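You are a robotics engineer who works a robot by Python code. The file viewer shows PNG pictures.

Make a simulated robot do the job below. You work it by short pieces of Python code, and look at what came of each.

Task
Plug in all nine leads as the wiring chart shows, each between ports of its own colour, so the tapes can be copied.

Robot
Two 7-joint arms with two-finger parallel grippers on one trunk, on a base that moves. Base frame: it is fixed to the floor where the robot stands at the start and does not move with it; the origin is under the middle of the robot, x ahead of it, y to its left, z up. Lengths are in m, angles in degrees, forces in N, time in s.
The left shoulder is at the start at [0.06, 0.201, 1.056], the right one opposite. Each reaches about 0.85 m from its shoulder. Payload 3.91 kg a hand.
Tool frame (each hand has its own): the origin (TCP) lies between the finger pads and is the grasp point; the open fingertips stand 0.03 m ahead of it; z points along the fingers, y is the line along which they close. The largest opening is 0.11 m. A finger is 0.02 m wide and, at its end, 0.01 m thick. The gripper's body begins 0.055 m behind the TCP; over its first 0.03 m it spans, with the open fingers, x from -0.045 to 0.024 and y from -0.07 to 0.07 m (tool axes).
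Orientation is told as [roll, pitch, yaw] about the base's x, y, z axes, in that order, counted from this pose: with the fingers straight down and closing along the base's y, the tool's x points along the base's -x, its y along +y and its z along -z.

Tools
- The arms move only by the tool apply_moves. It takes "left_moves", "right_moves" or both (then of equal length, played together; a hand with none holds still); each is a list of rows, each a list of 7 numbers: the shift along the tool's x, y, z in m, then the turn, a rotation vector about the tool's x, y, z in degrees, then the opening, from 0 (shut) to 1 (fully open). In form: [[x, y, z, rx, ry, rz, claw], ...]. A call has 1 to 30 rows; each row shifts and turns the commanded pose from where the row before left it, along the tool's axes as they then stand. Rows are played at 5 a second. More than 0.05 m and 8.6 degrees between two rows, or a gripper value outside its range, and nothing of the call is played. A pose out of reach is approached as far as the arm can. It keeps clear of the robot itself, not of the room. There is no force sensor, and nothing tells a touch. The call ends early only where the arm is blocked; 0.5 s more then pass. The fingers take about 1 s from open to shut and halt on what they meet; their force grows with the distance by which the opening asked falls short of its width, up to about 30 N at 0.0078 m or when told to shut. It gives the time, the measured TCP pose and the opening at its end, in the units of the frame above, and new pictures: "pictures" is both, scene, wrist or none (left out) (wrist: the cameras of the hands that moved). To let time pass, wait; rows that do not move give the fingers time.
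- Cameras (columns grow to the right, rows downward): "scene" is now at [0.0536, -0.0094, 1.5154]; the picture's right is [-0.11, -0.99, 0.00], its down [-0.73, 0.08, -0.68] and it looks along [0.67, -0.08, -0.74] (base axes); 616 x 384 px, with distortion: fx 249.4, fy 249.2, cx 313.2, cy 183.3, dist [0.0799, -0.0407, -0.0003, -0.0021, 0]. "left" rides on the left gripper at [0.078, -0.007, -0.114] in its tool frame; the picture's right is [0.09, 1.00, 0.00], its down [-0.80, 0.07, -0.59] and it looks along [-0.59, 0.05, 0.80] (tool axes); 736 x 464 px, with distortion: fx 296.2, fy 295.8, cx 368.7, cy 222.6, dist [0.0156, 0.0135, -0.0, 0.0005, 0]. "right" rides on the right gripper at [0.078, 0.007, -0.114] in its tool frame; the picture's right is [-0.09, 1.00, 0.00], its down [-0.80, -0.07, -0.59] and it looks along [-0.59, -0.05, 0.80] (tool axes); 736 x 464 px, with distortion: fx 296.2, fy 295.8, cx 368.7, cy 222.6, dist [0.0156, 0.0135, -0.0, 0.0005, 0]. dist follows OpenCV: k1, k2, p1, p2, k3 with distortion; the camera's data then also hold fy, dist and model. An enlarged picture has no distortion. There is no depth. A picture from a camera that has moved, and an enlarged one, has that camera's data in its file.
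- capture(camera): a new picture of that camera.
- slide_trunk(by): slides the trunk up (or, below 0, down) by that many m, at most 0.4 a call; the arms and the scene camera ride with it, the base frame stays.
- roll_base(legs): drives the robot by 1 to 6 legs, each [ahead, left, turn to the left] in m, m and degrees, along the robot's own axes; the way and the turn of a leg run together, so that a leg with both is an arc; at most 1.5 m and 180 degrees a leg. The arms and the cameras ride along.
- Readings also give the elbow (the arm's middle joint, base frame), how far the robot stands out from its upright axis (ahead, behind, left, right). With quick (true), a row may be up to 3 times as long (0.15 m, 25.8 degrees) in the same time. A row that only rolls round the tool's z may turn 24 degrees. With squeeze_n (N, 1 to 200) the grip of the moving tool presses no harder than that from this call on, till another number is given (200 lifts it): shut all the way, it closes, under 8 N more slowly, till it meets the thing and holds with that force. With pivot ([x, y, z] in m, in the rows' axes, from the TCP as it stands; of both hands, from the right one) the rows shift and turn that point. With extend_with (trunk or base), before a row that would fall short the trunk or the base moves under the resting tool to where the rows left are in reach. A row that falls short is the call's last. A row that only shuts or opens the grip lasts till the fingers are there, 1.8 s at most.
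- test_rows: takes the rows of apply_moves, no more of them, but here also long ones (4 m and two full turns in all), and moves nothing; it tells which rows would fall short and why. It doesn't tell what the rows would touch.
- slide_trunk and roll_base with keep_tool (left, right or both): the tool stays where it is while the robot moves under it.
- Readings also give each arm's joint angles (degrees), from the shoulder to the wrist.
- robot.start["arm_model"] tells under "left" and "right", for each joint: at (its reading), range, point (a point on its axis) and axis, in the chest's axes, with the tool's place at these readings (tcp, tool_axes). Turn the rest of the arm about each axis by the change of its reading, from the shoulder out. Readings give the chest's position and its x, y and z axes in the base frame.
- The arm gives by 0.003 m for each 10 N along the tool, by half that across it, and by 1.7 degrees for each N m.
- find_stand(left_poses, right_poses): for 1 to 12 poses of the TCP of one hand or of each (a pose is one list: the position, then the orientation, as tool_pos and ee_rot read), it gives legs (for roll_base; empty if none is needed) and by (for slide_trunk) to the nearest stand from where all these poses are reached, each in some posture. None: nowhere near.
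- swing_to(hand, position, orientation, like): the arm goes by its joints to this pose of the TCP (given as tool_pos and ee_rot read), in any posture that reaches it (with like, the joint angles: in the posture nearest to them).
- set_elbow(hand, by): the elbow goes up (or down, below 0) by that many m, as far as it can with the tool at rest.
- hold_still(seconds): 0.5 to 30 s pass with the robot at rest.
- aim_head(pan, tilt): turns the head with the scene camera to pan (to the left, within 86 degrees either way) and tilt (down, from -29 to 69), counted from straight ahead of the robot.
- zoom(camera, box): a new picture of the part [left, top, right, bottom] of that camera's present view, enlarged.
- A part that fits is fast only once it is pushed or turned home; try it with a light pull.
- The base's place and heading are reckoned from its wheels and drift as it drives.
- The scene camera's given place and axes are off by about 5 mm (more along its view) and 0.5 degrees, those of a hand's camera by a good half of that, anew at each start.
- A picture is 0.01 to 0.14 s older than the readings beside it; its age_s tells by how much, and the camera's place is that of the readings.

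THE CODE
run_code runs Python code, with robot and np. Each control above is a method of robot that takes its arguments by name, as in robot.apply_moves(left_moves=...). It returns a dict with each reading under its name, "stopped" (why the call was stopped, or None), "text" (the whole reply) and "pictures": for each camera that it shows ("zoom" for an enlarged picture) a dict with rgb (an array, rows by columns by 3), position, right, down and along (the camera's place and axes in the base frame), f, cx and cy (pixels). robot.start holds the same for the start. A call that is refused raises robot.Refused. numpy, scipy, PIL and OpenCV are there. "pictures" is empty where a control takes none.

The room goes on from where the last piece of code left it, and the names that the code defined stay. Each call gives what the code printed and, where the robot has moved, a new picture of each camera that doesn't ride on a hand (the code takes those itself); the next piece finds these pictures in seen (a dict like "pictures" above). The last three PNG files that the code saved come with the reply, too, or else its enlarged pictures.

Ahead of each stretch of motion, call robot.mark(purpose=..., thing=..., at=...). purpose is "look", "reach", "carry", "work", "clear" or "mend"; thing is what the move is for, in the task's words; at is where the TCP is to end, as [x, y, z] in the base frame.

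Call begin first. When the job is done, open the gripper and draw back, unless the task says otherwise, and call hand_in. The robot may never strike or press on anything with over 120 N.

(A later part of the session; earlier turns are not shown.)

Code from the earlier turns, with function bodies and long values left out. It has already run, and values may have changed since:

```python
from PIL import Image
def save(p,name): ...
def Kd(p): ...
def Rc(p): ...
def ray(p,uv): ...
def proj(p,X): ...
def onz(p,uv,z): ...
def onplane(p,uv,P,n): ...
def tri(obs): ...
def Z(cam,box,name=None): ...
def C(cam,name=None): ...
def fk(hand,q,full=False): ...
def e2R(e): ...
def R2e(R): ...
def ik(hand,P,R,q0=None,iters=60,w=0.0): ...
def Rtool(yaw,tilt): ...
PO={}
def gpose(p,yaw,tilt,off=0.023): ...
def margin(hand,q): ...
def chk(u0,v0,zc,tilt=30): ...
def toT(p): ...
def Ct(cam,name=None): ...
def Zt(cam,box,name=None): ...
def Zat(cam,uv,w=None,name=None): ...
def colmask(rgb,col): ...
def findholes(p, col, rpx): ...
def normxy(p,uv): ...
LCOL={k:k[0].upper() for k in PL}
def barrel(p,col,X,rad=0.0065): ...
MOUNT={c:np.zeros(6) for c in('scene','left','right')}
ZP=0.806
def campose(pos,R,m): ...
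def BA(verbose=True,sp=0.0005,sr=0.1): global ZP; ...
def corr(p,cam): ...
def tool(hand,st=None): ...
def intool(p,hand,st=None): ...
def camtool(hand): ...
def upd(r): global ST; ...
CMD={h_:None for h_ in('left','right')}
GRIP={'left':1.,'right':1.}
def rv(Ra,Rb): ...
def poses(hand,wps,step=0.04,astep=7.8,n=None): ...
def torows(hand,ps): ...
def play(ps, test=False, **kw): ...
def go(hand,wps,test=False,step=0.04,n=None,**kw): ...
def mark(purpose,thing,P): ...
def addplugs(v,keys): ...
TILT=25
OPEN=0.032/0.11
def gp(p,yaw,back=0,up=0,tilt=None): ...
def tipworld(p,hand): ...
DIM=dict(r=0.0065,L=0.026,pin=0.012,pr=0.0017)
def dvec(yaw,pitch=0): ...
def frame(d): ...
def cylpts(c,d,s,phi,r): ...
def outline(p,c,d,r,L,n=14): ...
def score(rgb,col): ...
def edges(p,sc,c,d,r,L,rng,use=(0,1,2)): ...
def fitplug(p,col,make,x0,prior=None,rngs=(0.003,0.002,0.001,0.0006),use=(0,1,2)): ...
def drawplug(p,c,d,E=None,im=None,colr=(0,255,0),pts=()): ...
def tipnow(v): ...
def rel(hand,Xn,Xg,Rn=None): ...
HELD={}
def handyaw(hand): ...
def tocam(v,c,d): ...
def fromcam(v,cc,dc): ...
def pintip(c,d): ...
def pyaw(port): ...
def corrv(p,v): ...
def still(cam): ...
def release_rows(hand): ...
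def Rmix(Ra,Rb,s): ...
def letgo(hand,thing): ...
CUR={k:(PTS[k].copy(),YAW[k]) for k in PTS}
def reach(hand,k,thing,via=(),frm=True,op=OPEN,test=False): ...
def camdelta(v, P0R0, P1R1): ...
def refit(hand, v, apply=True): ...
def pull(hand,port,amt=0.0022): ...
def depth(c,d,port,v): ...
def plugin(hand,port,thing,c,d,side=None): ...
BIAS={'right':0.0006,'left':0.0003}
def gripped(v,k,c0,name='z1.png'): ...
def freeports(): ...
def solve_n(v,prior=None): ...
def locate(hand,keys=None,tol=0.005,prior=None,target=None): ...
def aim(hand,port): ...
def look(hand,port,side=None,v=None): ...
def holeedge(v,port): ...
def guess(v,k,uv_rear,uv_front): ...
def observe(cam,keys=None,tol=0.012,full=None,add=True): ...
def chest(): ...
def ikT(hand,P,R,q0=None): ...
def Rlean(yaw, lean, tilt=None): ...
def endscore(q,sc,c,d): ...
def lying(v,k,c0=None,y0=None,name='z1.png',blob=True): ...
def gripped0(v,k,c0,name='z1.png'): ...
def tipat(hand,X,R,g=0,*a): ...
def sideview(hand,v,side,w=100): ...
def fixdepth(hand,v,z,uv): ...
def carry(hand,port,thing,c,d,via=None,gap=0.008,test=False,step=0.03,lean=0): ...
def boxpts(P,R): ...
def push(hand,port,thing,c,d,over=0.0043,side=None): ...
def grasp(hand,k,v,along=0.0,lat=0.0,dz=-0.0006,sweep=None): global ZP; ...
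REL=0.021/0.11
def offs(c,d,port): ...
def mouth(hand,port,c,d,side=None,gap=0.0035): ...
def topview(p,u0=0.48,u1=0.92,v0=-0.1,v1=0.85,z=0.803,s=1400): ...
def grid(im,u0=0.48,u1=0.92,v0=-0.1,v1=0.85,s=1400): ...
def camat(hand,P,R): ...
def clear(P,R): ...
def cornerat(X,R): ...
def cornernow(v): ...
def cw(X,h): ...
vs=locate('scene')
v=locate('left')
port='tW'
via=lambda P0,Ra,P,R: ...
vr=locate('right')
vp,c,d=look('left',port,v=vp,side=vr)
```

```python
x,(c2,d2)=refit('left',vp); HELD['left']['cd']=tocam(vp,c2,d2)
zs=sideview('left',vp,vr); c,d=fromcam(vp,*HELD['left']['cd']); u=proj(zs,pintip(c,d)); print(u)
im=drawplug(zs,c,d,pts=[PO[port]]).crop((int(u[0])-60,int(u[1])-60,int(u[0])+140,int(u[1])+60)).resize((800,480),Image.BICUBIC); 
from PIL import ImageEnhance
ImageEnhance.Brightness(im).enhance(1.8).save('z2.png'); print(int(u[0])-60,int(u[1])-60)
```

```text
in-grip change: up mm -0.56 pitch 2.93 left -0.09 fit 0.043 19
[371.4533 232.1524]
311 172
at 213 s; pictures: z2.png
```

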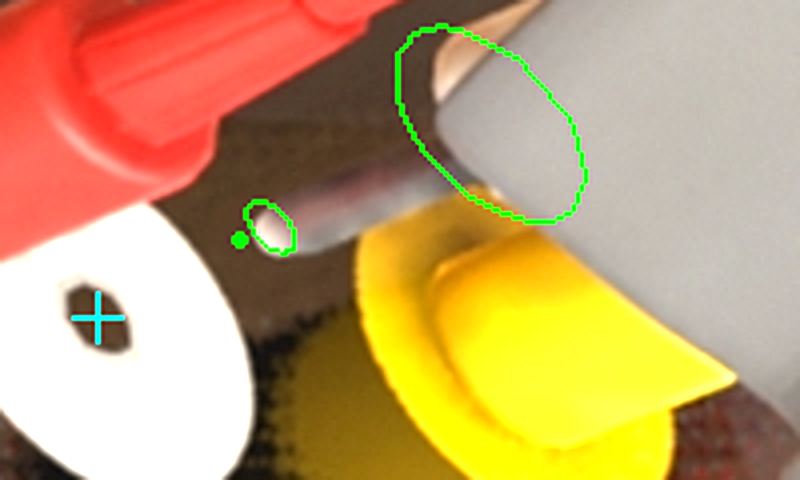

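```python
fixdepth('left',vp,zs,(378.5,231.7)); c,d=fromcam(vp,*HELD['left']['cd']); print(offs(c,d,port))
n=dvec(pyaw(port)); P,R=rel('left',pintip(c,d),PO[port]-n*0.0045,Rtool(pyaw(port),TILT-1.3)); go('left',[(P,R,0)],n=2)
vp=locate('left',target=port); vr=locate('right'); vp,c,d=look('left',port,v=vp,side=vr)
```

```text
along the ray mm [-1.4951] left over px [-0.2956  1.6569]
[-0.0107 -0.002   0.0007]
left t=213.6 rows=2 at [0.8453 0.3733 0.8603] err mm [-1.2 -0.3 -2.9] deg [ 0.07 -0.1   0.15] w 0.0105 q [  0  40 -12  76 -12  38  -3]
  n [ 0.4 -0.1  0.5] [-0.   -0.08  0.09] cost 1.2 ['tiY', 'tiW', 'tiR', 'miW', 'tW']
  n [-0.4 -0.   0.5] [ 0.01  0.04 -0.05] cost 0.7 ['tiY', 'tiW', 'tiR', 'miW', 'miR', 'roR', 'sp']
pin-port (in,left,up) mm [-4.62  0.64 -0.24] dir [0.02 1.49]
at 214 s; pictures: scene, z1.png
```

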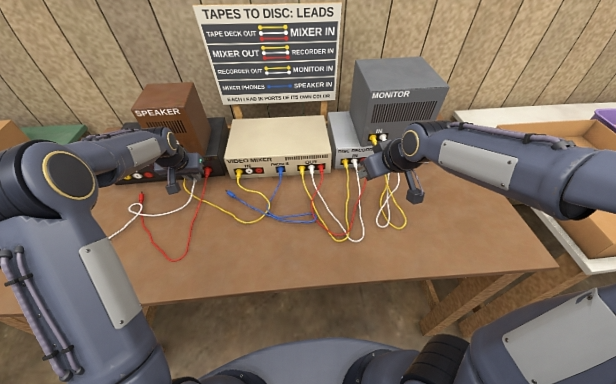

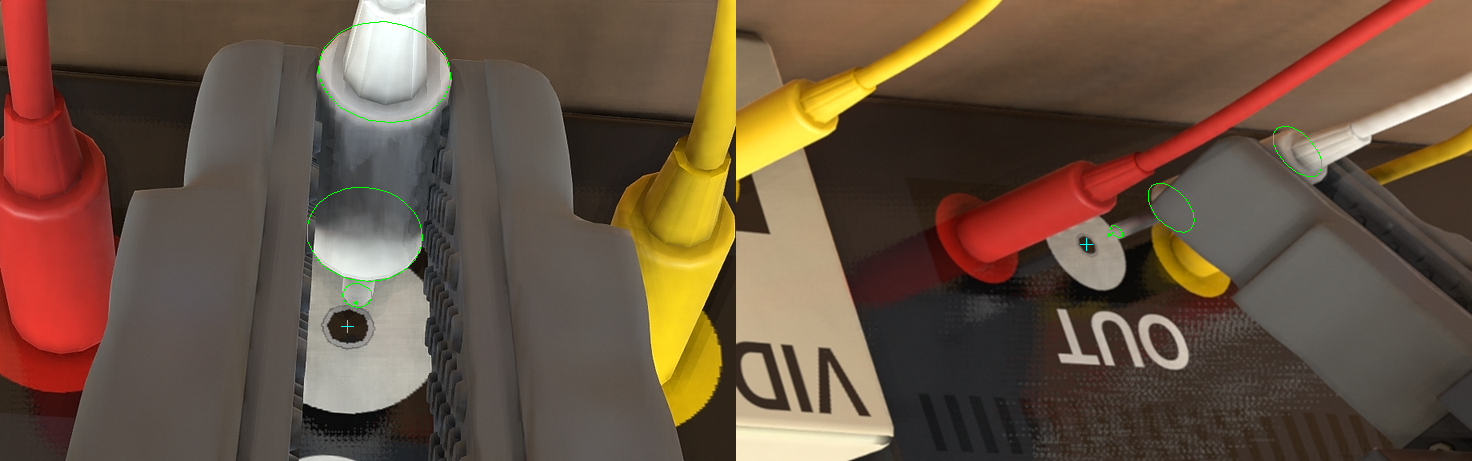

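```python
ok=plugin('left',port,'white lead into tape deck OUT',c,d)
vs=locate('scene'); guess(vs,'b4b',(234,196),(228,191)); lying(vs,'b4b',name='z2.png'); print(clear(*gp(*CUR['b4b'])))
Zt('scene',[90,165,330,290],'z3.png')
```

```text
left t=215.3 rows=7 at [0.864  0.3731 0.8632] err mm [-4.7 -0.5 -0.3] deg [0.03 0.5  0.06] w 0.0105 q [  1  44 -12  69 -12  42  -3]
  n [-0.3 -1.7 -1. ] [ 0.06 -0.04  0.03] cost 3.0 ['tiY', 'tiW', 'tiR', 'miW']
pin-port (in,left,up) mm [13.73  0.12  0.14] dir [-0.02  0.86]
  depth by the picture 13.92
left t=215.8 rows=2 at [0.8637 0.3731 0.8628] err mm [ 1.1 -0.4 -0.7] deg [ 0.17 -0.2   0.15] w 0.0105 q [  1  43 -12  71 -12  40  -3]
  n [-0.7 -0.6  0.2] [ 0.03 -0.07 -0.03] cost 1.0 ['tiY', 'tiW', 'tiR', 'miW']
pin-port (in,left,up) mm [14.18  0.12  0.2 ] dir [-0.02  1.43]
FAST {'w7b': 'riW', 'w7a': 'moW', 'y9a': 'roY', 'w8a': 'roW', 'w8b': 'monW', 'y6b': 'moY', 'y6a': 'riY', 'r3b': 'riR', 'r3a': 'moR', 'y9b': 'monY', 'b4a': 'ph', 'y5b': 'miY', 'y5a': 'tY', 'r2b': 'tR', 'w1b': 'tW'}
  n [ 0.1 -0.  -0.2] [ 0.   -0.02 -0.01] cost 0.2 ['tiW', 'tiR', 'miW', 'miR']
b4b [ 0.802   0.2645 46.05  ] fit mm 0.096 n 48
{'mix': 0.0165, 'tape': 0.0734, 'sp': 0.1042}
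at 216 s; pictures: scene, z1.png, z2.png, z3.png
```

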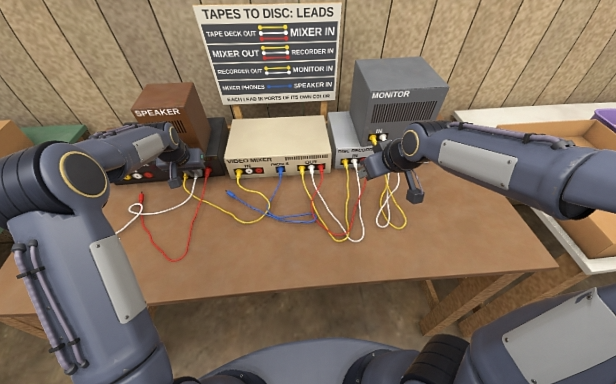

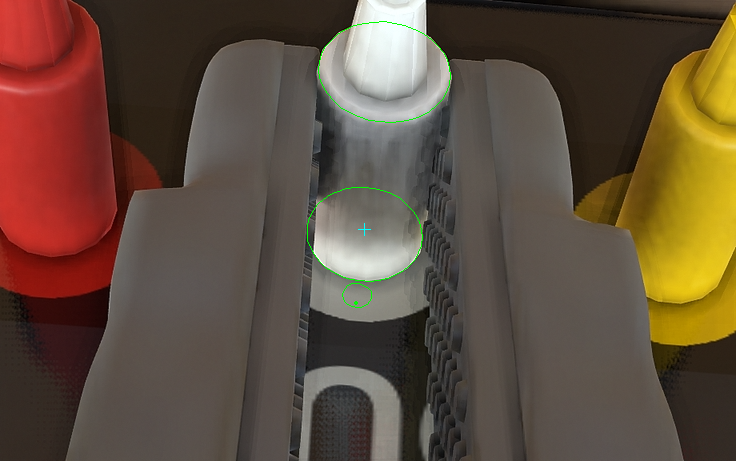

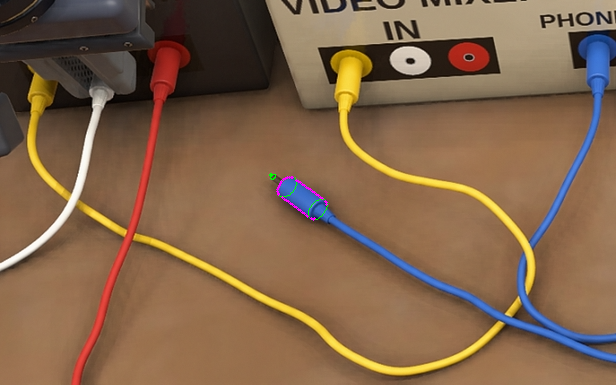

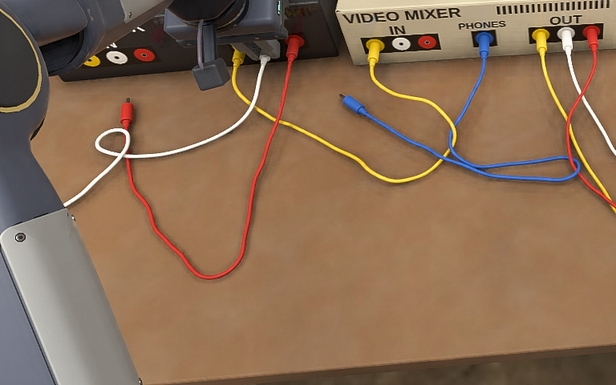

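```python
Zt('scene',[0,200,160,300],'z2.png')
letgo('left','white lead at tape deck OUT')
P0,Ra=CMD['left']
w=[(P0-Ra[:,2]*0.03,Ra,REL,0.025),tipat('left',[0.775,0.46,0.90],Rtool(32,TILT),OPEN),tipat('left',[0.62,0.695,0.875],Rtool(135,TILT),OPEN)]
mark('reach','white lead, second plug',gp([0.59,0.73,ZP],140)[0])
go('left',w)
v=locate('left'); save(v['full'],'l.png')
```

```text
left t=216.8 rows=1 at [0.8605 0.3737 0.8618] err mm [-2.2  0.3 -1.7] deg [-0.07  0.4   0.06] w 0.0209 q [  1  43 -12  71 -12  41  -3]
left t=221.3 rows=20 at [0.629  0.6859 0.9012] err mm [ 0.  -0.1 -1. ] deg [-0.44 -0.1  -0.09] w 0.0317 q [ 10  46 -56  57  -1  74  89]
  n [0. 0. 0.] [0. 0. 0.] cost 0.0 []
at 221 s; pictures: scene, z2.png, l.png
```

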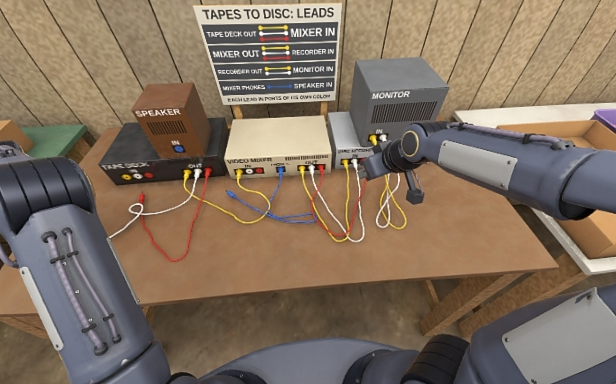

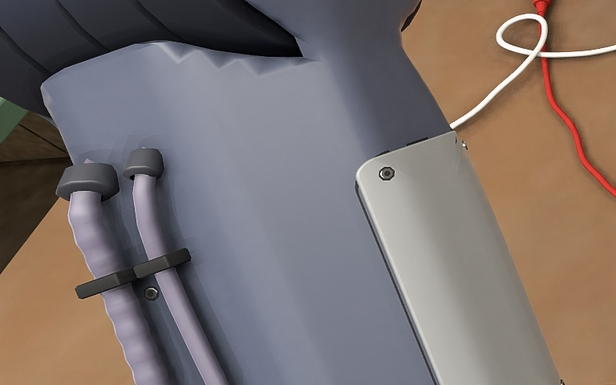

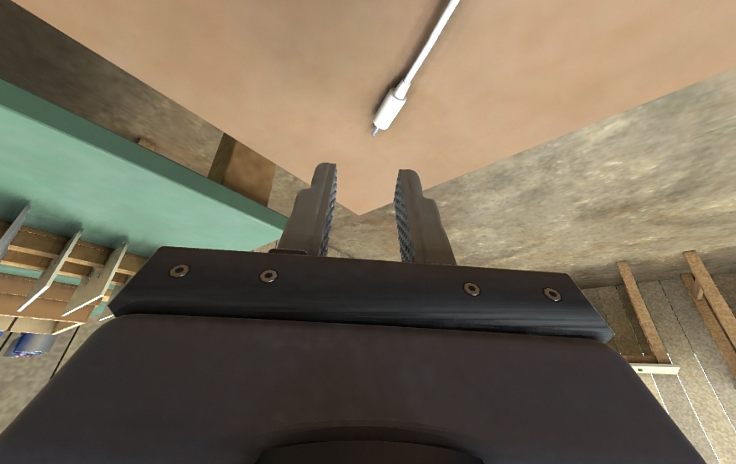

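```python
guess(v,'w1a',(398,95),(382,123)); c,y=lying(v,'w1a')
def grasp(hand,k,v,along=0.0,lat=0.0,dz=-0.0006,sweep=None,hi=0.0):
    global ZP
    c,y=CUR[k]; q=v['zo'][k]; col=LCOL[k]
    mk=lambda x:(c+dvec(y+90)*x[0],dvec(y+x[1]),x[2],DIM['L'])
    x,e,E=fitplug(q,col,mk,[0,0,DIM['r']],rngs=(0.0006,0.0004),use=(0,)); reff=x[2]
    old=CMD[hand]; P,R=rel(hand,tipnow(v),c+[0,0,dz+hi]+dvec(y)*along+dvec(y+90)*lat,Rtool(y,TILT)); g=GRIP[hand]
    if sweep is None: go(hand,([(P-R[:,2]*0.02,R,g)] if hi else [])+[(P,R,g,0.015)],step=0.02)
    else:
        sw=dvec(y)*sweep[0]+dvec(y+90)*sweep[1]
        play({hand:poses(hand,[(P+sw+[0,0,0.006],R,g)],step=0.02)+[(P+sw,R,g),(P+sw*0.5,R,g),(P,R,g)]})
    v2=locate(hand,prior=camdelta(v,old,CMD[hand])); c1,y1=lying(v2,k,c,y,name='z1.png',blob=False); q2=v2['zo'][k]; o=q2['position']; w=(c1-o)/np.linalg.norm(c1-o)
    mk=lambda x:(c1+dvec(y1+90)*x[0]+w*x[2],dvec(y1+x[1]),reff,DIM['L'])
    x,e,E=fitplug(q2,col,mk,[0,0,0],rngs=(0.0006,0.0004),use=(0,)); s=float(np.clip(x[2],-0.003,0.003))*((0.3 if hi else 0.5) if len(E)>20 else 0); c2=c1+w*s
    t=tipnow(v2); Fy=np.array([dvec(y1),dvec(y1+90),[0,0,1]])
    print('  r_eff',round(reff*1000,3),'farther by',round(x[2]*1000,2),'n',len(E),'plug rel tip',np.round(Fy@(c2-t)*1000,1))
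    dl=c2+[0,0,dz]+dvec(y1)*along-t
    if np.linalg.norm(dl-dvec(y1+90)*-lat)>0.007 or abs(y1-y)>6: raise RuntimeError('plug is not where expected')
    dl=Fy.T@((Fy@dl)*[0.7,1,1]); P2=P+dl
    play({hand:[(P2,R,GRIP[hand]*0.8),(P2,R,0.0)]})
    v3=still(hand); v3['n']=np.zeros(6)
    Rp=Rc(q2); pp=q2['position']+dl; v3['n'][:3]=v3['R'].T@(pp-v3['pos'])-MOUNT[hand][:3]; v3['n'][3:]=rv(v3['R'],Rp)-MOUNT[hand][3:]
    zp=ZP; ZP=c2[2]
    try: c3,d3=gripped0(v3,k,c2,'z2.png')
    finally: ZP=zp
    w=(c3-pp)/np.linalg.norm(c3-pp); c4=c3+w*((c2-c3)@w)*0.7+w*BIAS[hand]
    print('  in grip, rel tip',np.round(Fy@(c4-tipnow(v3))*1000,1))
    HELD[hand]=dict(k=k,cd=tocam(v3,c4,d3)); sh=np.array([0,0,zp-c2[2]])
    return c4+sh,d3
BIAS['left']=0.0003
c,d=grasp('left','w1a',v,hi=0.001)
```

```text
w1a [  0.6064   0.689  115.725 ] fit mm 0.121 n 48
left t=222.8 rows=6 at [0.6109 0.6783 0.8322] err mm [-1.2 -0.  -3.5] deg [-0.33 -0.2  -0.07] w 0.0317 q [  8  44 -53  76  -6  50  76]
  n [-0.   0.7 -0.6] [ 0.06 -0.    0.1 ] cost 2.1 []
w1a [  0.6064   0.6901 115.4574] fit mm 0.099 n 48
  r_eff 6.211 farther by 1.29 n 28 plug rel tip [ 1.2 -0.5 -0.6]
left t=223.6 rows=2 at [0.6116 0.6785 0.8312] err mm [-0.6 -0.8 -3.3] deg [-0.12 -0.    0.39] w 0.011 q [  8  44 -53  76  -6  50  76]
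held w1a [0.6057 0.6913 0.807 ] fit 0.052 18 rel tip (along,left,up) [1.4 0.1 0.6]
  in grip, rel tip [1.2 0.1 0.8]
at 224 s; pictures: scene, z1.png, z2.png
```

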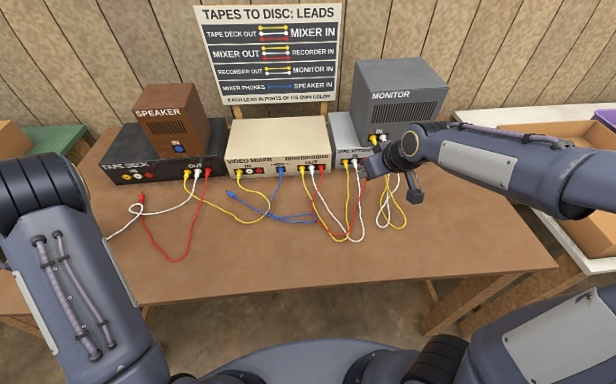

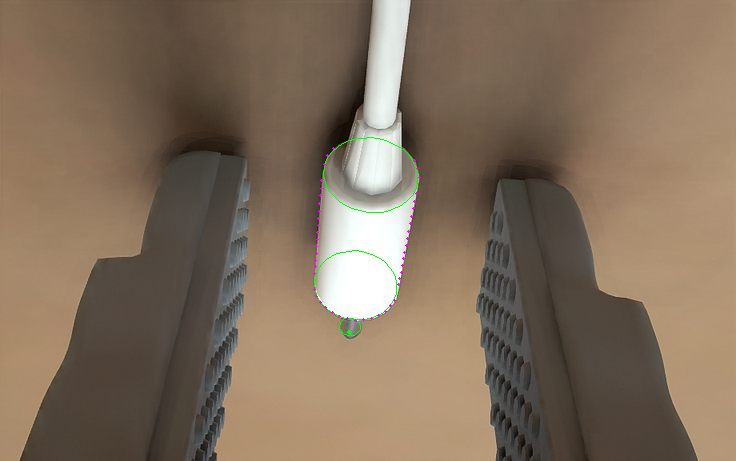

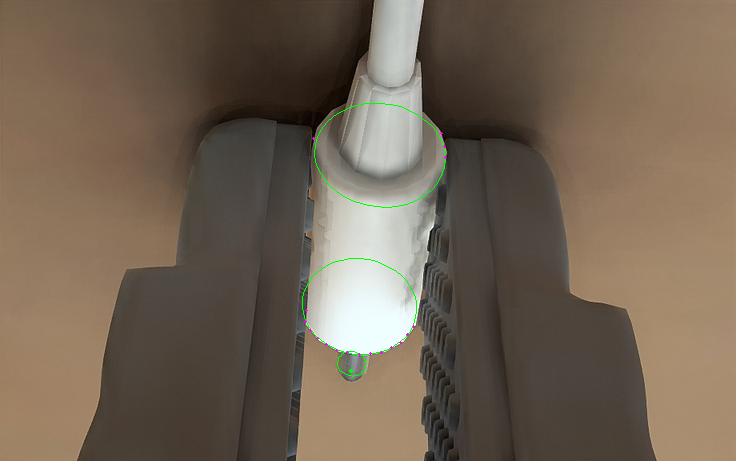

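```python
port='miW'
via=lambda P0,Ra,P,R:[tipat('left',[0.612,0.675,0.86],Rtool(108,TILT),0,0.025),tipat('left',[0.635,0.50,0.98],Rtool(62,TILT)),tipat('left',[0.645,0.26,0.95],Rtool(15,TILT)),tipat('left',[0.72,0.205,0.885],Rtool(0,TILT)),tipat('left',[0.80,0.207,0.856],Rtool(0,TILT))]
carry('left',port,'',c,d,via=via,test=True,step=0.035)
carry('left',port,'white lead to mixer IN',c,d,via=via,step=0.035)
vp=locate('left',target=port); vr=locate('right')
vp,c,d=look('left',port,v=vp,side=vr); refit('left',vp); Image.fromarray(np.hstack([vp['full']['rgb'],vr['full']['rgb']])).save('l.png')
```

```text
24 every row is in reach
left t=229.3 rows=24 at [0.8221 0.2071 0.8618] err mm [-1.5 -0.5 -1.6] deg [-0.01 -0.1  -0.24] w 0.011 q [-24  43 -20  85 -16  32  18]
  n [-1.2 -0.9  0.3] [ 0.05 -0.07  0.02] cost 2.0 ['sp', 'miW']
  n [-0.4 -0.1  0.4] [-0.    0.04 -0.05] cost 0.8 ['tiY', 'tiW', 'tiR', 'miW', 'miR', 'roR']
pin-port (in,left,up) mm [-8.87 -1.63  0.04] dir [-0.    0.05]
  in-grip change: up mm -0.46 pitch 2.6 left -0.01 fit 0.052 20
at 229 s; pictures: scene, z1.png, l.png
```

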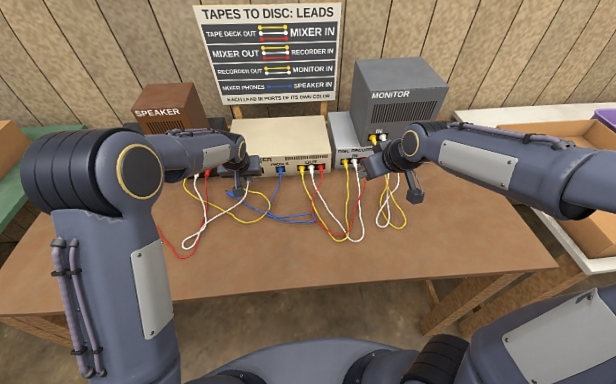

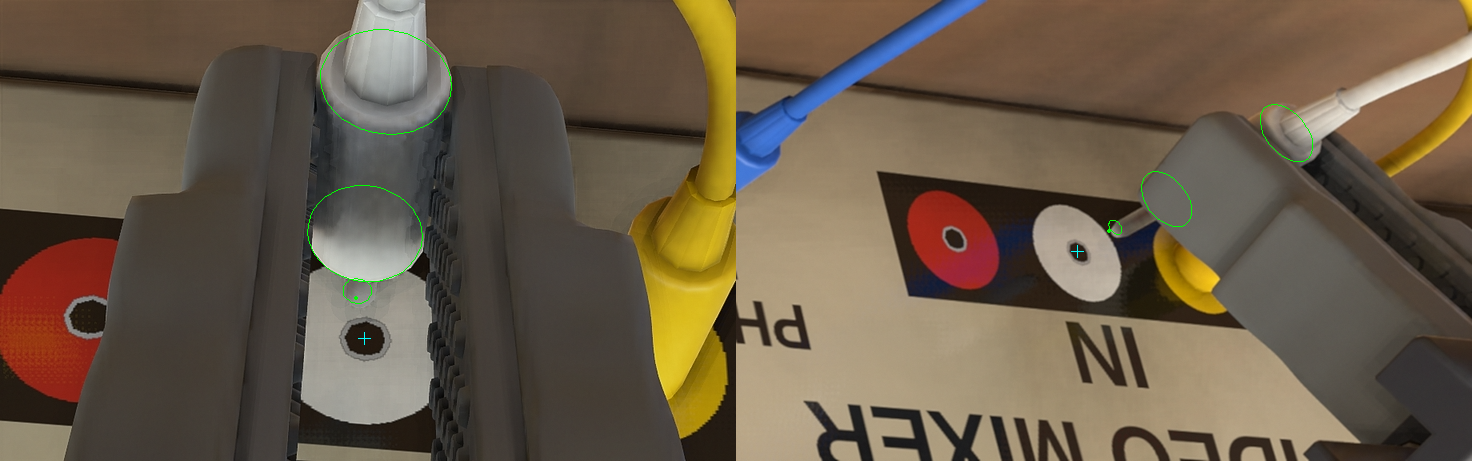

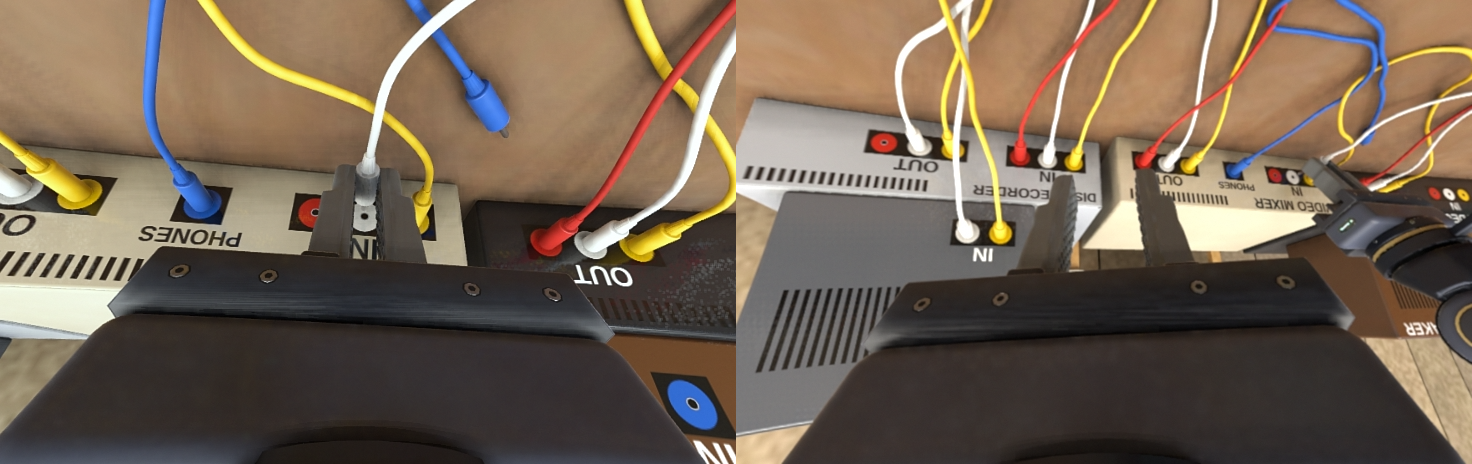

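```python
x,(c2,d2)=refit('left',vp); cc,dc=tocam(vp,c2,d2); HELD['left']['cd']=(cc*(1-0.001/np.linalg.norm(cc)),dc)
c,d=fromcam(vp,*HELD['left']['cd']); print(offs(c,d,port))
n=dvec(pyaw(port)); P,R=rel('left',pintip(c,d),PO[port]-n*0.005,Rtool(pyaw(port),TILT-1.2)); go('left',[(P,R,0)],n=2)
vp=locate('left',target=port); vr=locate('right'); vp,c,d=look('left',port,v=vp,side=vr); Image.open('z1.png').save('z2.png')
if np.abs(offs(c,d,port)[1:]).max()<0.0012: ok=plugin('left',port,'white lead into mixer IN',c,d)
```

```text
in-grip change: up mm -0.46 pitch 2.61 left -0.01 fit 0.052 20
[-0.0097 -0.0017  0.0014]
left t=230.0 rows=2 at [0.8265 0.2085 0.8625] err mm [-2.3 -0.7 -0.4] deg [0.05 0.1  0.12] w 0.011 q [-22  44 -19  83 -15  35  16]
  n [ 0.5 -0.   0.2] [0.01 0.02 0.07] cost 0.5 ['sp', 'miW']
  n [-0.4 -0.   0.3] [ 0.    0.04 -0.05] cost 0.6 ['tiY', 'tiW', 'tiR', 'miR', 'roR']
pin-port (in,left,up) mm [-5.36 -0.25  0.04] dir [-0.47  1.51]
left t=231.7 rows=7 at [0.8478 0.2078 0.8622] err mm [-4.1 -1.4 -0.6] deg [-0.01  0.5   0.22] w 0.011 q [-20  46 -18  77 -14  38  15]
  n [0.5 1.3 0.2] [-0.05  0.02 -0.01] cost 1.5 ['miR']
pin-port (in,left,up) mm [12.83  0.05  1.2 ] dir [-0.46  0.96]
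  depth by the picture 14.53
left t=232.3 rows=2 at [0.8463 0.2089 0.8621] err mm [ 1.4 -0.4 -0.7] deg [ 0.2  -0.5   0.21] w 0.011 q [-21  46 -18  78 -15  36  15]
  n [-0.9 -0.4 -0.2] [ 0.02 -0.04  0.  ] cost 0.9 ['miR']
pin-port (in,left,up) mm [13.89 -0.1   0.58] dir [-0.43  1.93]
FAST {'w7b': 'riW', 'w7a': 'moW', 'y9a': 'roY', 'w8a': 'roW', 'w8b': 'monW', 'y6b': 'moY', 'y6a': 'riY', 'r3b': 'riR', 'r3a': 'moR', 'y9b': 'monY', 'b4a': 'ph', 'y5b': 'miY', 'y5a': 'tY', 'r2b': 'tR', 'w1b': 'tW', 'w1a': 'miW'}
at 232 s; pictures: scene, z2.png, z1.png
```

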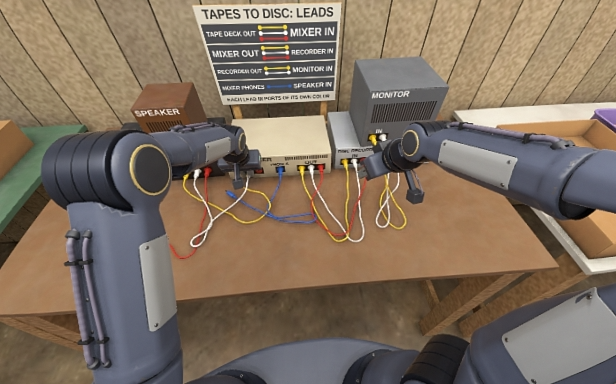

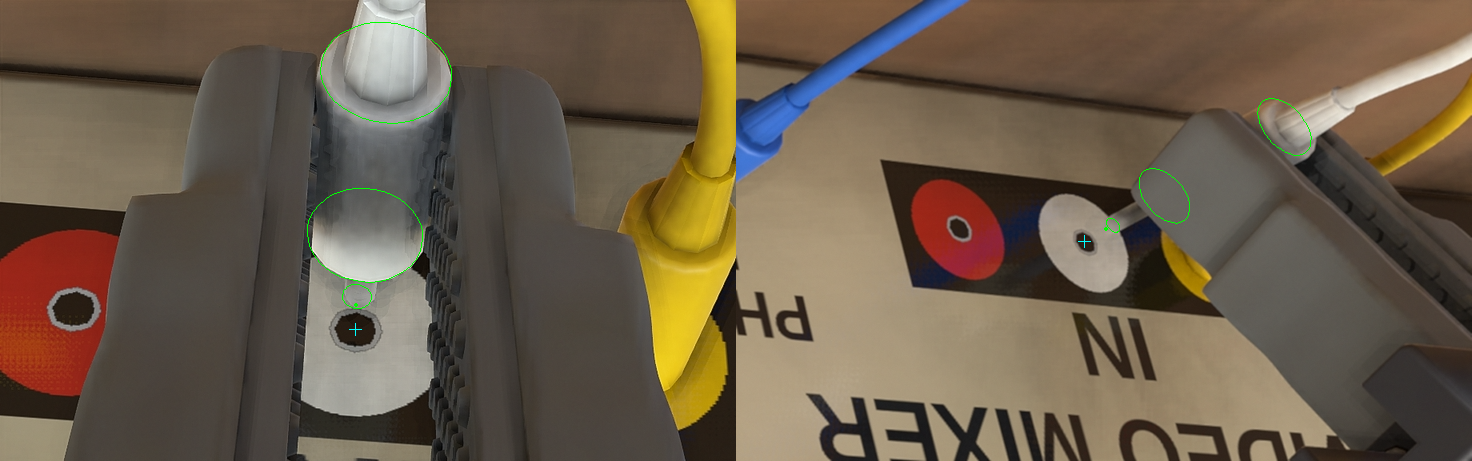

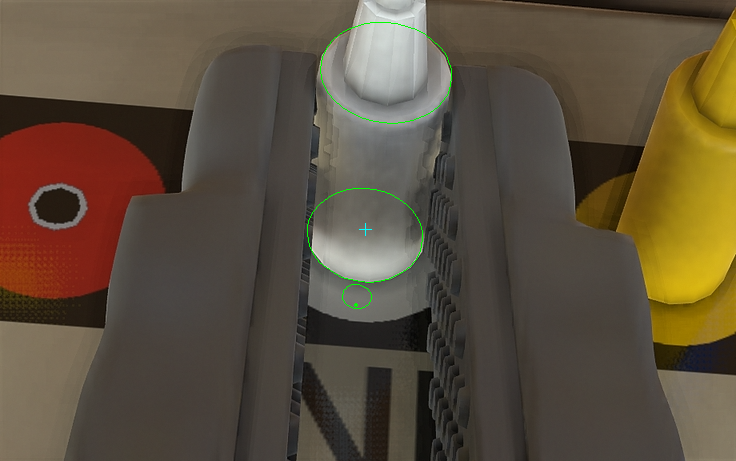

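```python
letgo('left','white lead at mixer IN')
P0,Ra=CMD['left']
w=[(P0-Ra[:,2]*0.03,Ra,REL,0.025),tipat('left',[0.805,0.33,0.89],Rtool(-5,TILT),OPEN),tipat('left',[0.785,0.535,0.862],Rtool(-15,TILT),OPEN)]
mark('reach','red lead, second plug',gp([0.81,0.53,ZP],-15)[0])
go('left',w)
v=locate('left'); save(v['full'],'l.png'); Zt('scene',[110,160,330,297],'z2.png')
```

```text
left t=233.2 rows=1 at [0.8431 0.2095 0.8632] err mm [-1.8  0.3  0.4] deg [0.19 0.   0.21] w 0.021 q [-21  46 -18  79 -15  37  15]
left t=236.6 rows=11 at [0.772  0.5383 0.8881] err mm [-0.8  0.1 -1.1] deg [-0.2  0.2  0. ] w 0.0321 q [ 28  32  -3  71   3  49 -51]
  n [-0.3 -0.7  0. ] [ 0.04 -0.02 -0.  ] cost 0.5 ['tiR']
at 237 s; pictures: scene, l.png, z2.png
```

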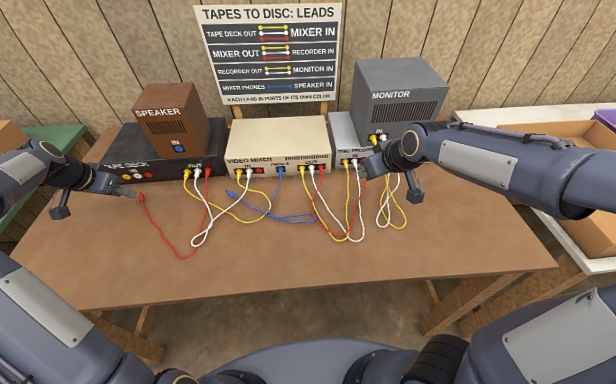

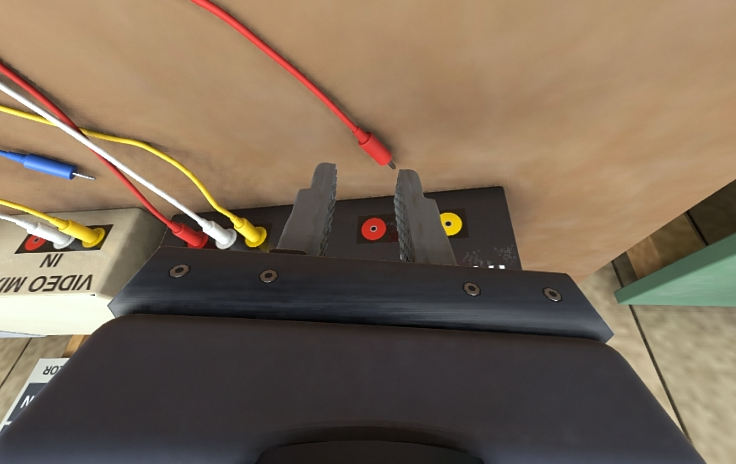

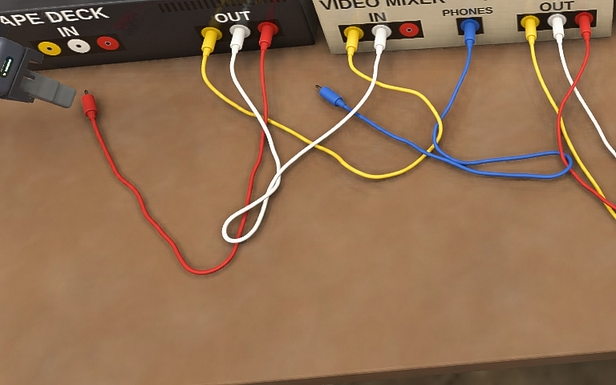

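```python
guess(v,'r2a',(363,135),(387,160)); c,y=lying(v,'r2a')
r=reach('left','r2a','red lead, second plug',frm=False)
v=locate('left'); c,y=lying(v,'r2a')
c,d=grasp('left','r2a',v)
port='miR'
via=lambda P0,Ra,P,R:[tipat('left',[0.79,0.53,0.85],Rtool(y-2,TILT),0,0.025),tipat('left',[0.69,0.42,0.95],Rtool(12,TILT)),tipat('left',[0.655,0.22,0.93],Rtool(0,TILT)),tipat('left',[0.73,0.172,0.885],Rtool(0,TILT)),tipat('left',[0.80,0.175,0.856],Rtool(0,TILT))]
carry('left',port,'',c,d,via=via,test=True,step=0.035)
carry('left',port,'red lead to mixer IN',c,d,via=via,step=0.035)
vp=locate('left',target=port); vr=locate('right')
vp,c,d=look('left',port,v=vp,side=vr); refit('left',vp); Image.fromarray(np.hstack([vp['full']['rgb'],vr['full']['rgb']])).save('l.png')
```

```text
r2a [ 0.815   0.5327 26.8396] fit mm 0.018 n 48
left t=238.5 rows=7 at [0.7894 0.5196 0.8706] err mm [-1.  -0.7 -0.5] deg [ 0.23  0.2  -0.15] w 0.0321 q [  4  35 -26  78  -5  36   4]
  n [-0.6 -0.4 -0. ] [ 0.02 -0.04  0.  ] cost 0.5 ['tiW']
r2a [ 0.8156  0.5321 27.1946] fit mm 0.034 n 48
left t=239.8 rows=4 at [0.8034 0.5273 0.8329] err mm [-0.8  0.  -1.2] deg [0.28 0.3  0.18] w 0.0321 q [  8  41 -25  76  -4  33   3]
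  n [-1.7  1.   0.6] [ 0.03  0.14 -0.09] cost 6.0 []
r2a [ 0.8173  0.5324 27.0632] fit mm 0.041 n 48
  r_eff 6.06 farther by -0.36 n 28 plug rel tip [ 1.7 -0.5  0.8]
left t=240.6 rows=2 at [0.8053 0.5265 0.8335] err mm [-0.3 -0.8 -0.8] deg [0.28 0.3  0.18] w 0.0112 q [  8  41 -25  75  -4  33   3]
held r2a [0.8164 0.5319 0.8073] fit 0.038 20 rel tip (along,left,up) [-0.4  0.   0.6]
  in grip, rel tip [0.2 0.1 0.1]
22 every row is in reach
left t=246.0 rows=22 at [0.8249 0.1771 0.8632] err mm [ 0.6 -0.  -0.7] deg [ 0.05 -0.   -0.33] w 0.0111 q [-20  44  -9  84 -30  36  30]
  n [-0.3 -0.5 -0. ] [ 0.02 -0.02 -0.  ] cost 0.3 ['miR']
  n [-0.4 -0.1  0.4] [ 0.    0.04 -0.05] cost 0.6 ['tiW', 'tiR', 'miR', 'roR']
pin-port (in,left,up) mm [-6.84  0.22 -0.41] dir [0.29 0.13]
  in-grip change: up mm -0.12 pitch -0.17 left 0.03 fit 0.042 20
at 246 s; pictures: scene, z2.png, z1.png, l.png
```

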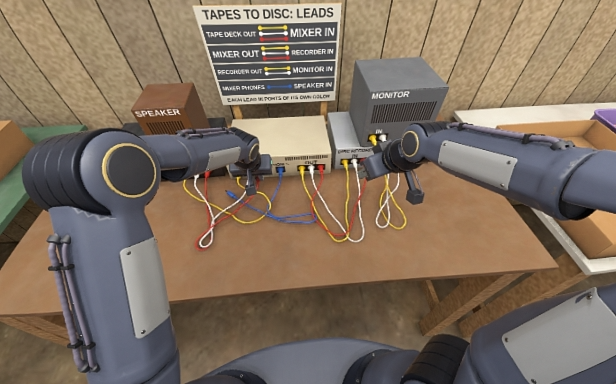

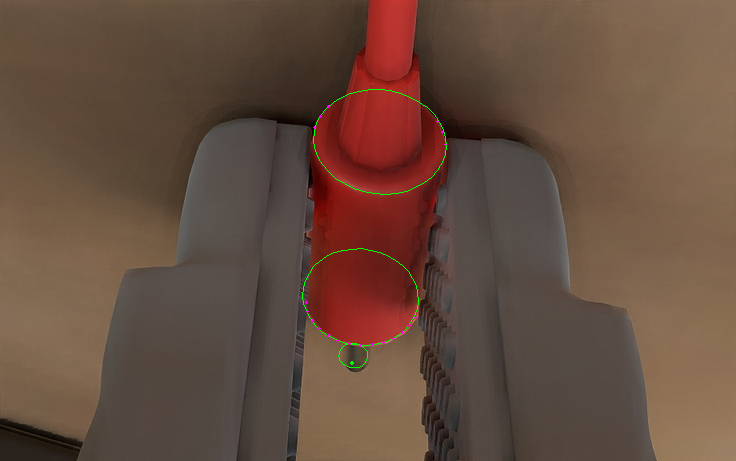

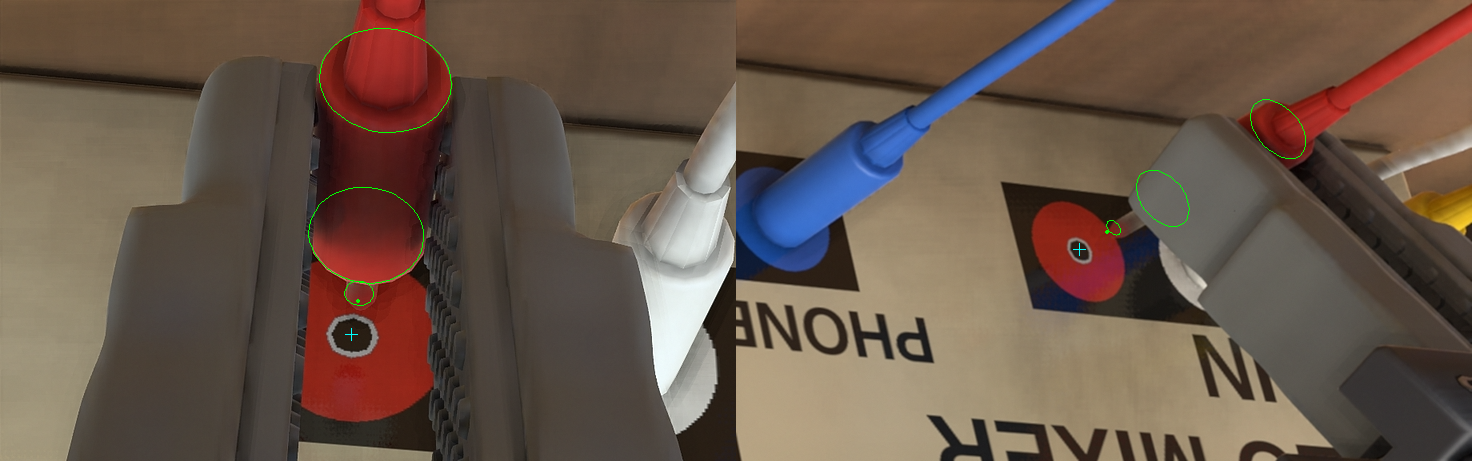

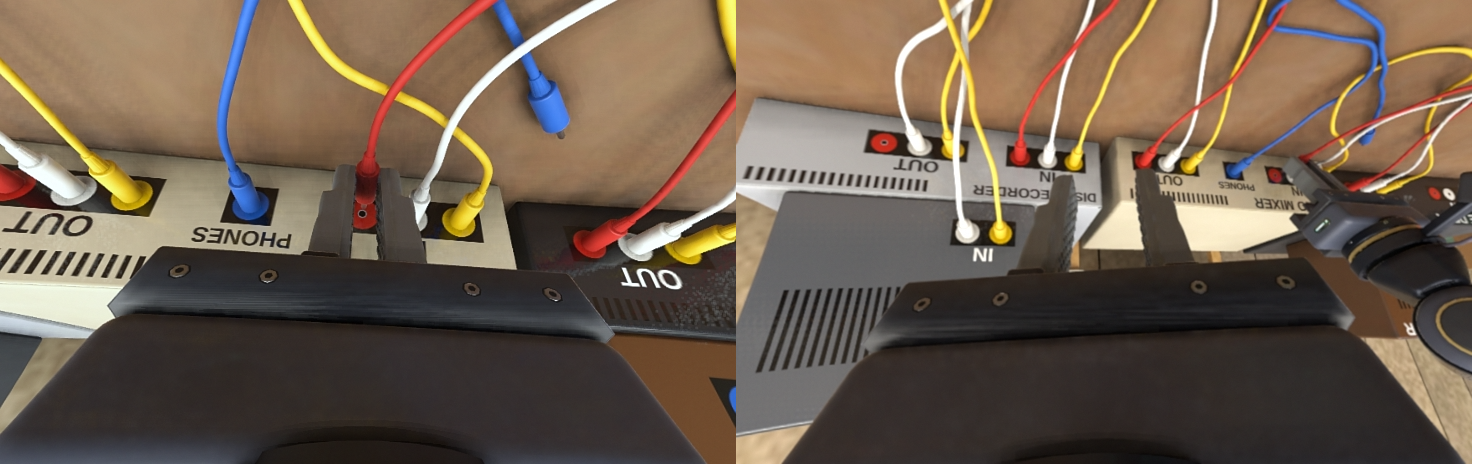

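```python
ok=plugin('left',port,'red lead into mixer IN',c,d)
vs=locate('scene'); lying(vs,'b4b',name='z2.png')
Zt('scene',[170,160,330,260],'z3.png')
```

```text
left t=247.8 rows=7 at [0.8453 0.1771 0.8632] err mm [-3.5  0.5 -1.1] deg [ 0.05  0.5  -0.33] w 0.0111 q [-18  47  -8  78 -28  39  28]
  n [0. 0. 0.] [0. 0. 0.] cost 0.0 []
pin-port (in,left,up) mm [13.22  0.33 -0.28] dir [ 0.38 -0.43]
  depth by the picture 12.81
left t=248.3 rows=2 at [0.8451 0.1772 0.8628] err mm [ 2.9  0.5 -1.5] deg [ 0.29 -0.3  -0.24] w 0.0111 q [-18  46  -8  79 -29  37  29]
  n [0. 0. 0.] [0. 0. 0.] cost 0.0 []
pin-port (in,left,up) mm [12.75  0.33  0.05] dir [0.22 0.46]
FAST {'w7b': 'riW', 'w7a': 'moW', 'y9a': 'roY', 'w8a': 'roW', 'w8b': 'monW', 'y6b': 'moY', 'y6a': 'riY', 'r3b': 'riR', 'r3a': 'moR', 'y9b': 'monY', 'b4a': 'ph', 'y5b': 'miY', 'y5a': 'tY', 'r2b': 'tR', 'w1b': 'tW', 'w1a': 'miW', 'r2a': 'miR'}
  n [0. 0. 0.] [0. 0. 0.] cost 0.0 []
b4b [ 0.802   0.2644 46.1666] fit mm 0.115 n 48
at 248 s; pictures: scene, z1.png, z2.png, z3.png
```

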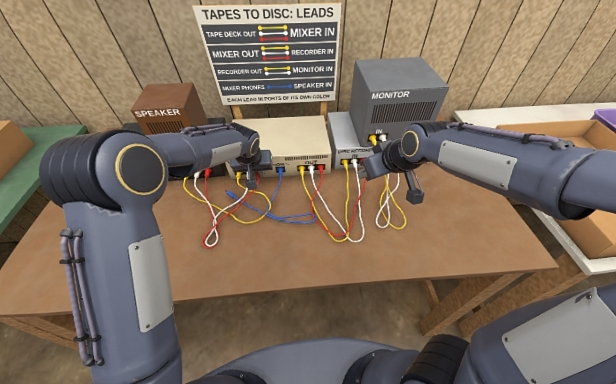

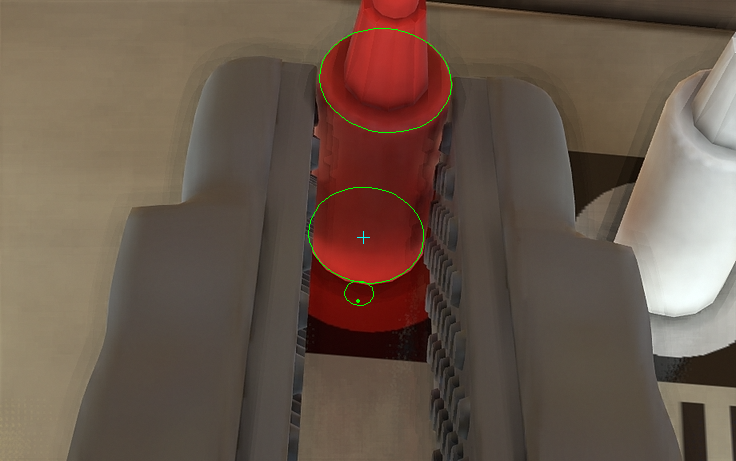

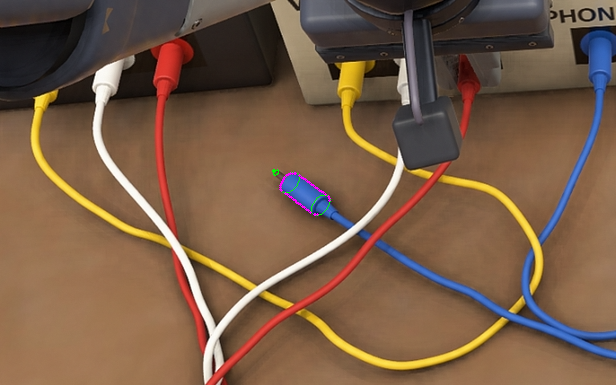

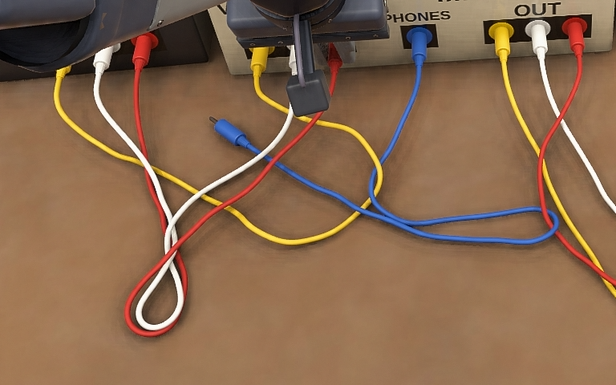

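```python
letgo('left','red lead at mixer IN')
r=reach('left','b4b','blue lead, second plug',via=[tipat('left',[0.81,0.225,0.872],Rtool(25,TILT),0.025/0.11)],op=0.025/0.11)
v=locate('left'); c,y=lying(v,'b4b'); save(v['full'],'l.png')
vr=locate('right'); Zat('right',proj(corrv(vr['full'],vr),PO['miW']-[0.012,0,0]),123,'z2.png')
```

```text
left t=249.2 rows=1 at [0.8404 0.1767 0.8647] err mm [-1.8 -0.   0.4] deg [ 0.09  0.4  -0.24] w 0.0213 q [-18  46  -8  79 -29  38  28]
left t=251.5 rows=9 at [0.7825 0.2433 0.8701] err mm [-0.5 -1.2 -1. ] deg [ 0.04 -0.   -0.12] w 0.0253 q [-33  44 -30  88 -29  45  75]
  n [0. 0. 0.] [0. 0. 0.] cost 0.0 []
b4b [ 0.8017  0.2635 46.3254] fit mm 0.042 n 48
  n [0.1 0.2 0.1] [-0.01  0.01 -0.01] cost 0.0 ['roR']
at 251 s; pictures: scene, z1.png, l.png, z2.png
```

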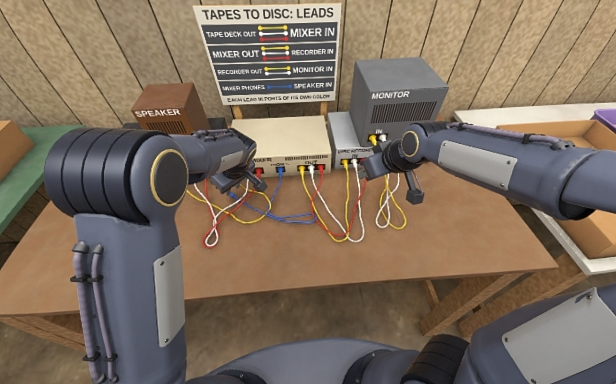

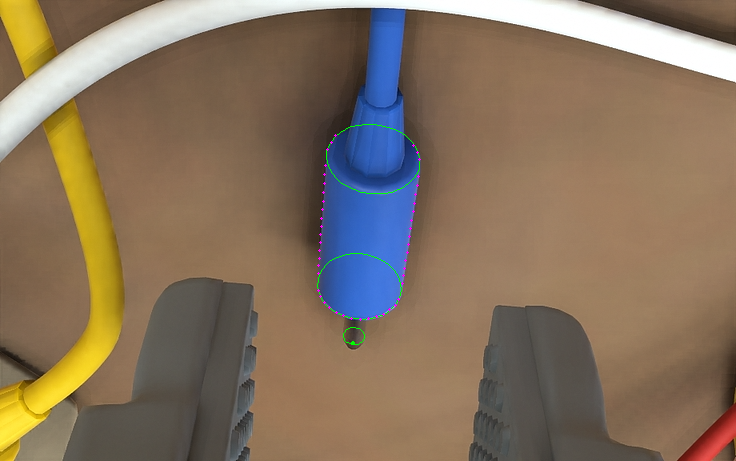

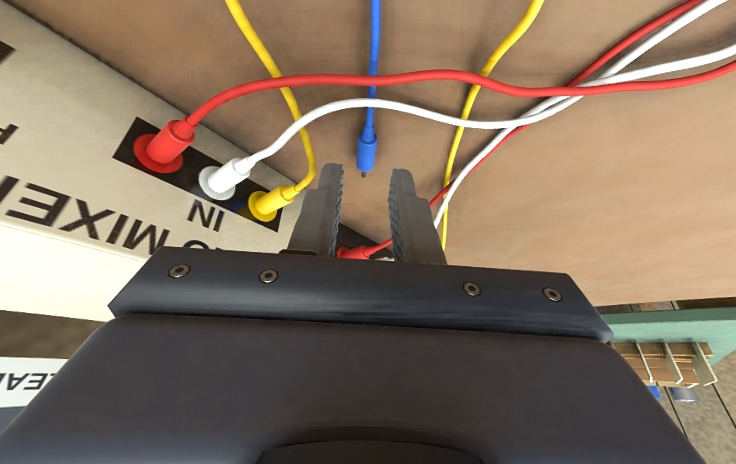

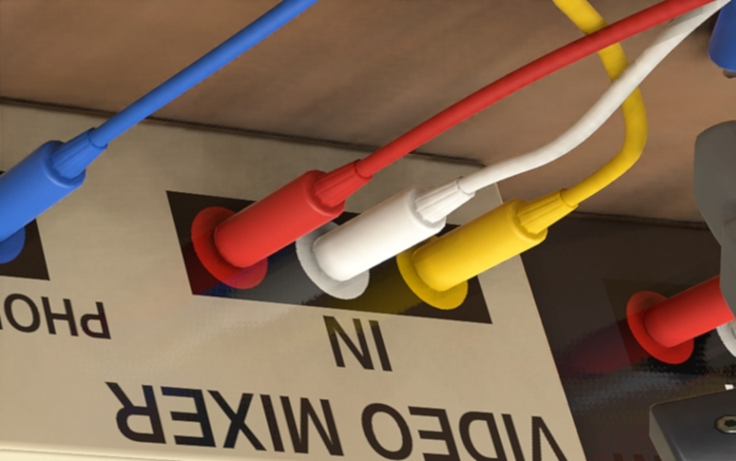

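```python
c,d=grasp('left','b4b',v)
w=[tipat('left',[0.805,0.275,0.835],Rtool(44,TILT),0,0.015),tipat('left',[0.805,0.32,0.88],Rtool(32,TILT),0),tipat('left',[0.808,0.36,0.92],Rtool(14,TILT),0)]
mark('carry','blue lead to speaker IN',gp(PO['sp']-[0.0127,0,0],2)[0])
go('left',w,step=0.02)
vl=locate('left'); vr=locate('right'); Image.fromarray(np.hstack([vl['full']['rgb'],vr['full']['rgb']])).save('l.png')
Zt('right',[440,0,736,220],'z1.png'); Zt('scene',[190,150,390,275],'z2.png')
```

```text
left t=252.6 rows=4 at [0.7939 0.2569 0.8333] err mm [-0.5  1.3 -1. ] deg [0.11 0.1  0.02] w 0.0253 q [-30  48 -30  87 -29  41  74]
  n [-0.7 -1.  -1.1] [ 0.    0.1  -0.05] cost 3.7 []
b4b [ 0.8008  0.2625 46.3116] fit mm 0.027 n 48
  r_eff 6.082 farther by 1.72 n 28 plug rel tip [-0.9  0.1  0. ]
left t=254.0 rows=2 at [0.7927 0.2568 0.8329] err mm [-1.2  1.6 -0.8] deg [-0.   0.1  0.2] w 0.0108 q [-30  48 -30  87 -29  41  74]
held b4b [0.8023 0.2641 0.8067] fit 0.03 19 rel tip (along,left,up) [ 1.1 -0.   0.6]
  in grip, rel tip [ 0.7 -0.   0.9]
left t=256.5 rows=10 at [0.7943 0.3572 0.9439] err mm [-1.4  0.2 -3.3] deg [ 0.02 -0.   -0.18] w 0.0108 q [ -8  27 -13  84 -24  45  21]
  n [-0.1  0.3  0. ] [-0.03 -0.01  0.03] cost 0.2 ['tiY', 'tiW', 'tiR']
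  n [-0.1  0.2  0.3] [ 0.02  0.03 -0.05] cost 0.4 ['tiY', 'tiW', 'tiR', 'roR', 'sp']
at 256 s; pictures: scene, l.png, z1.png, z2.png
```

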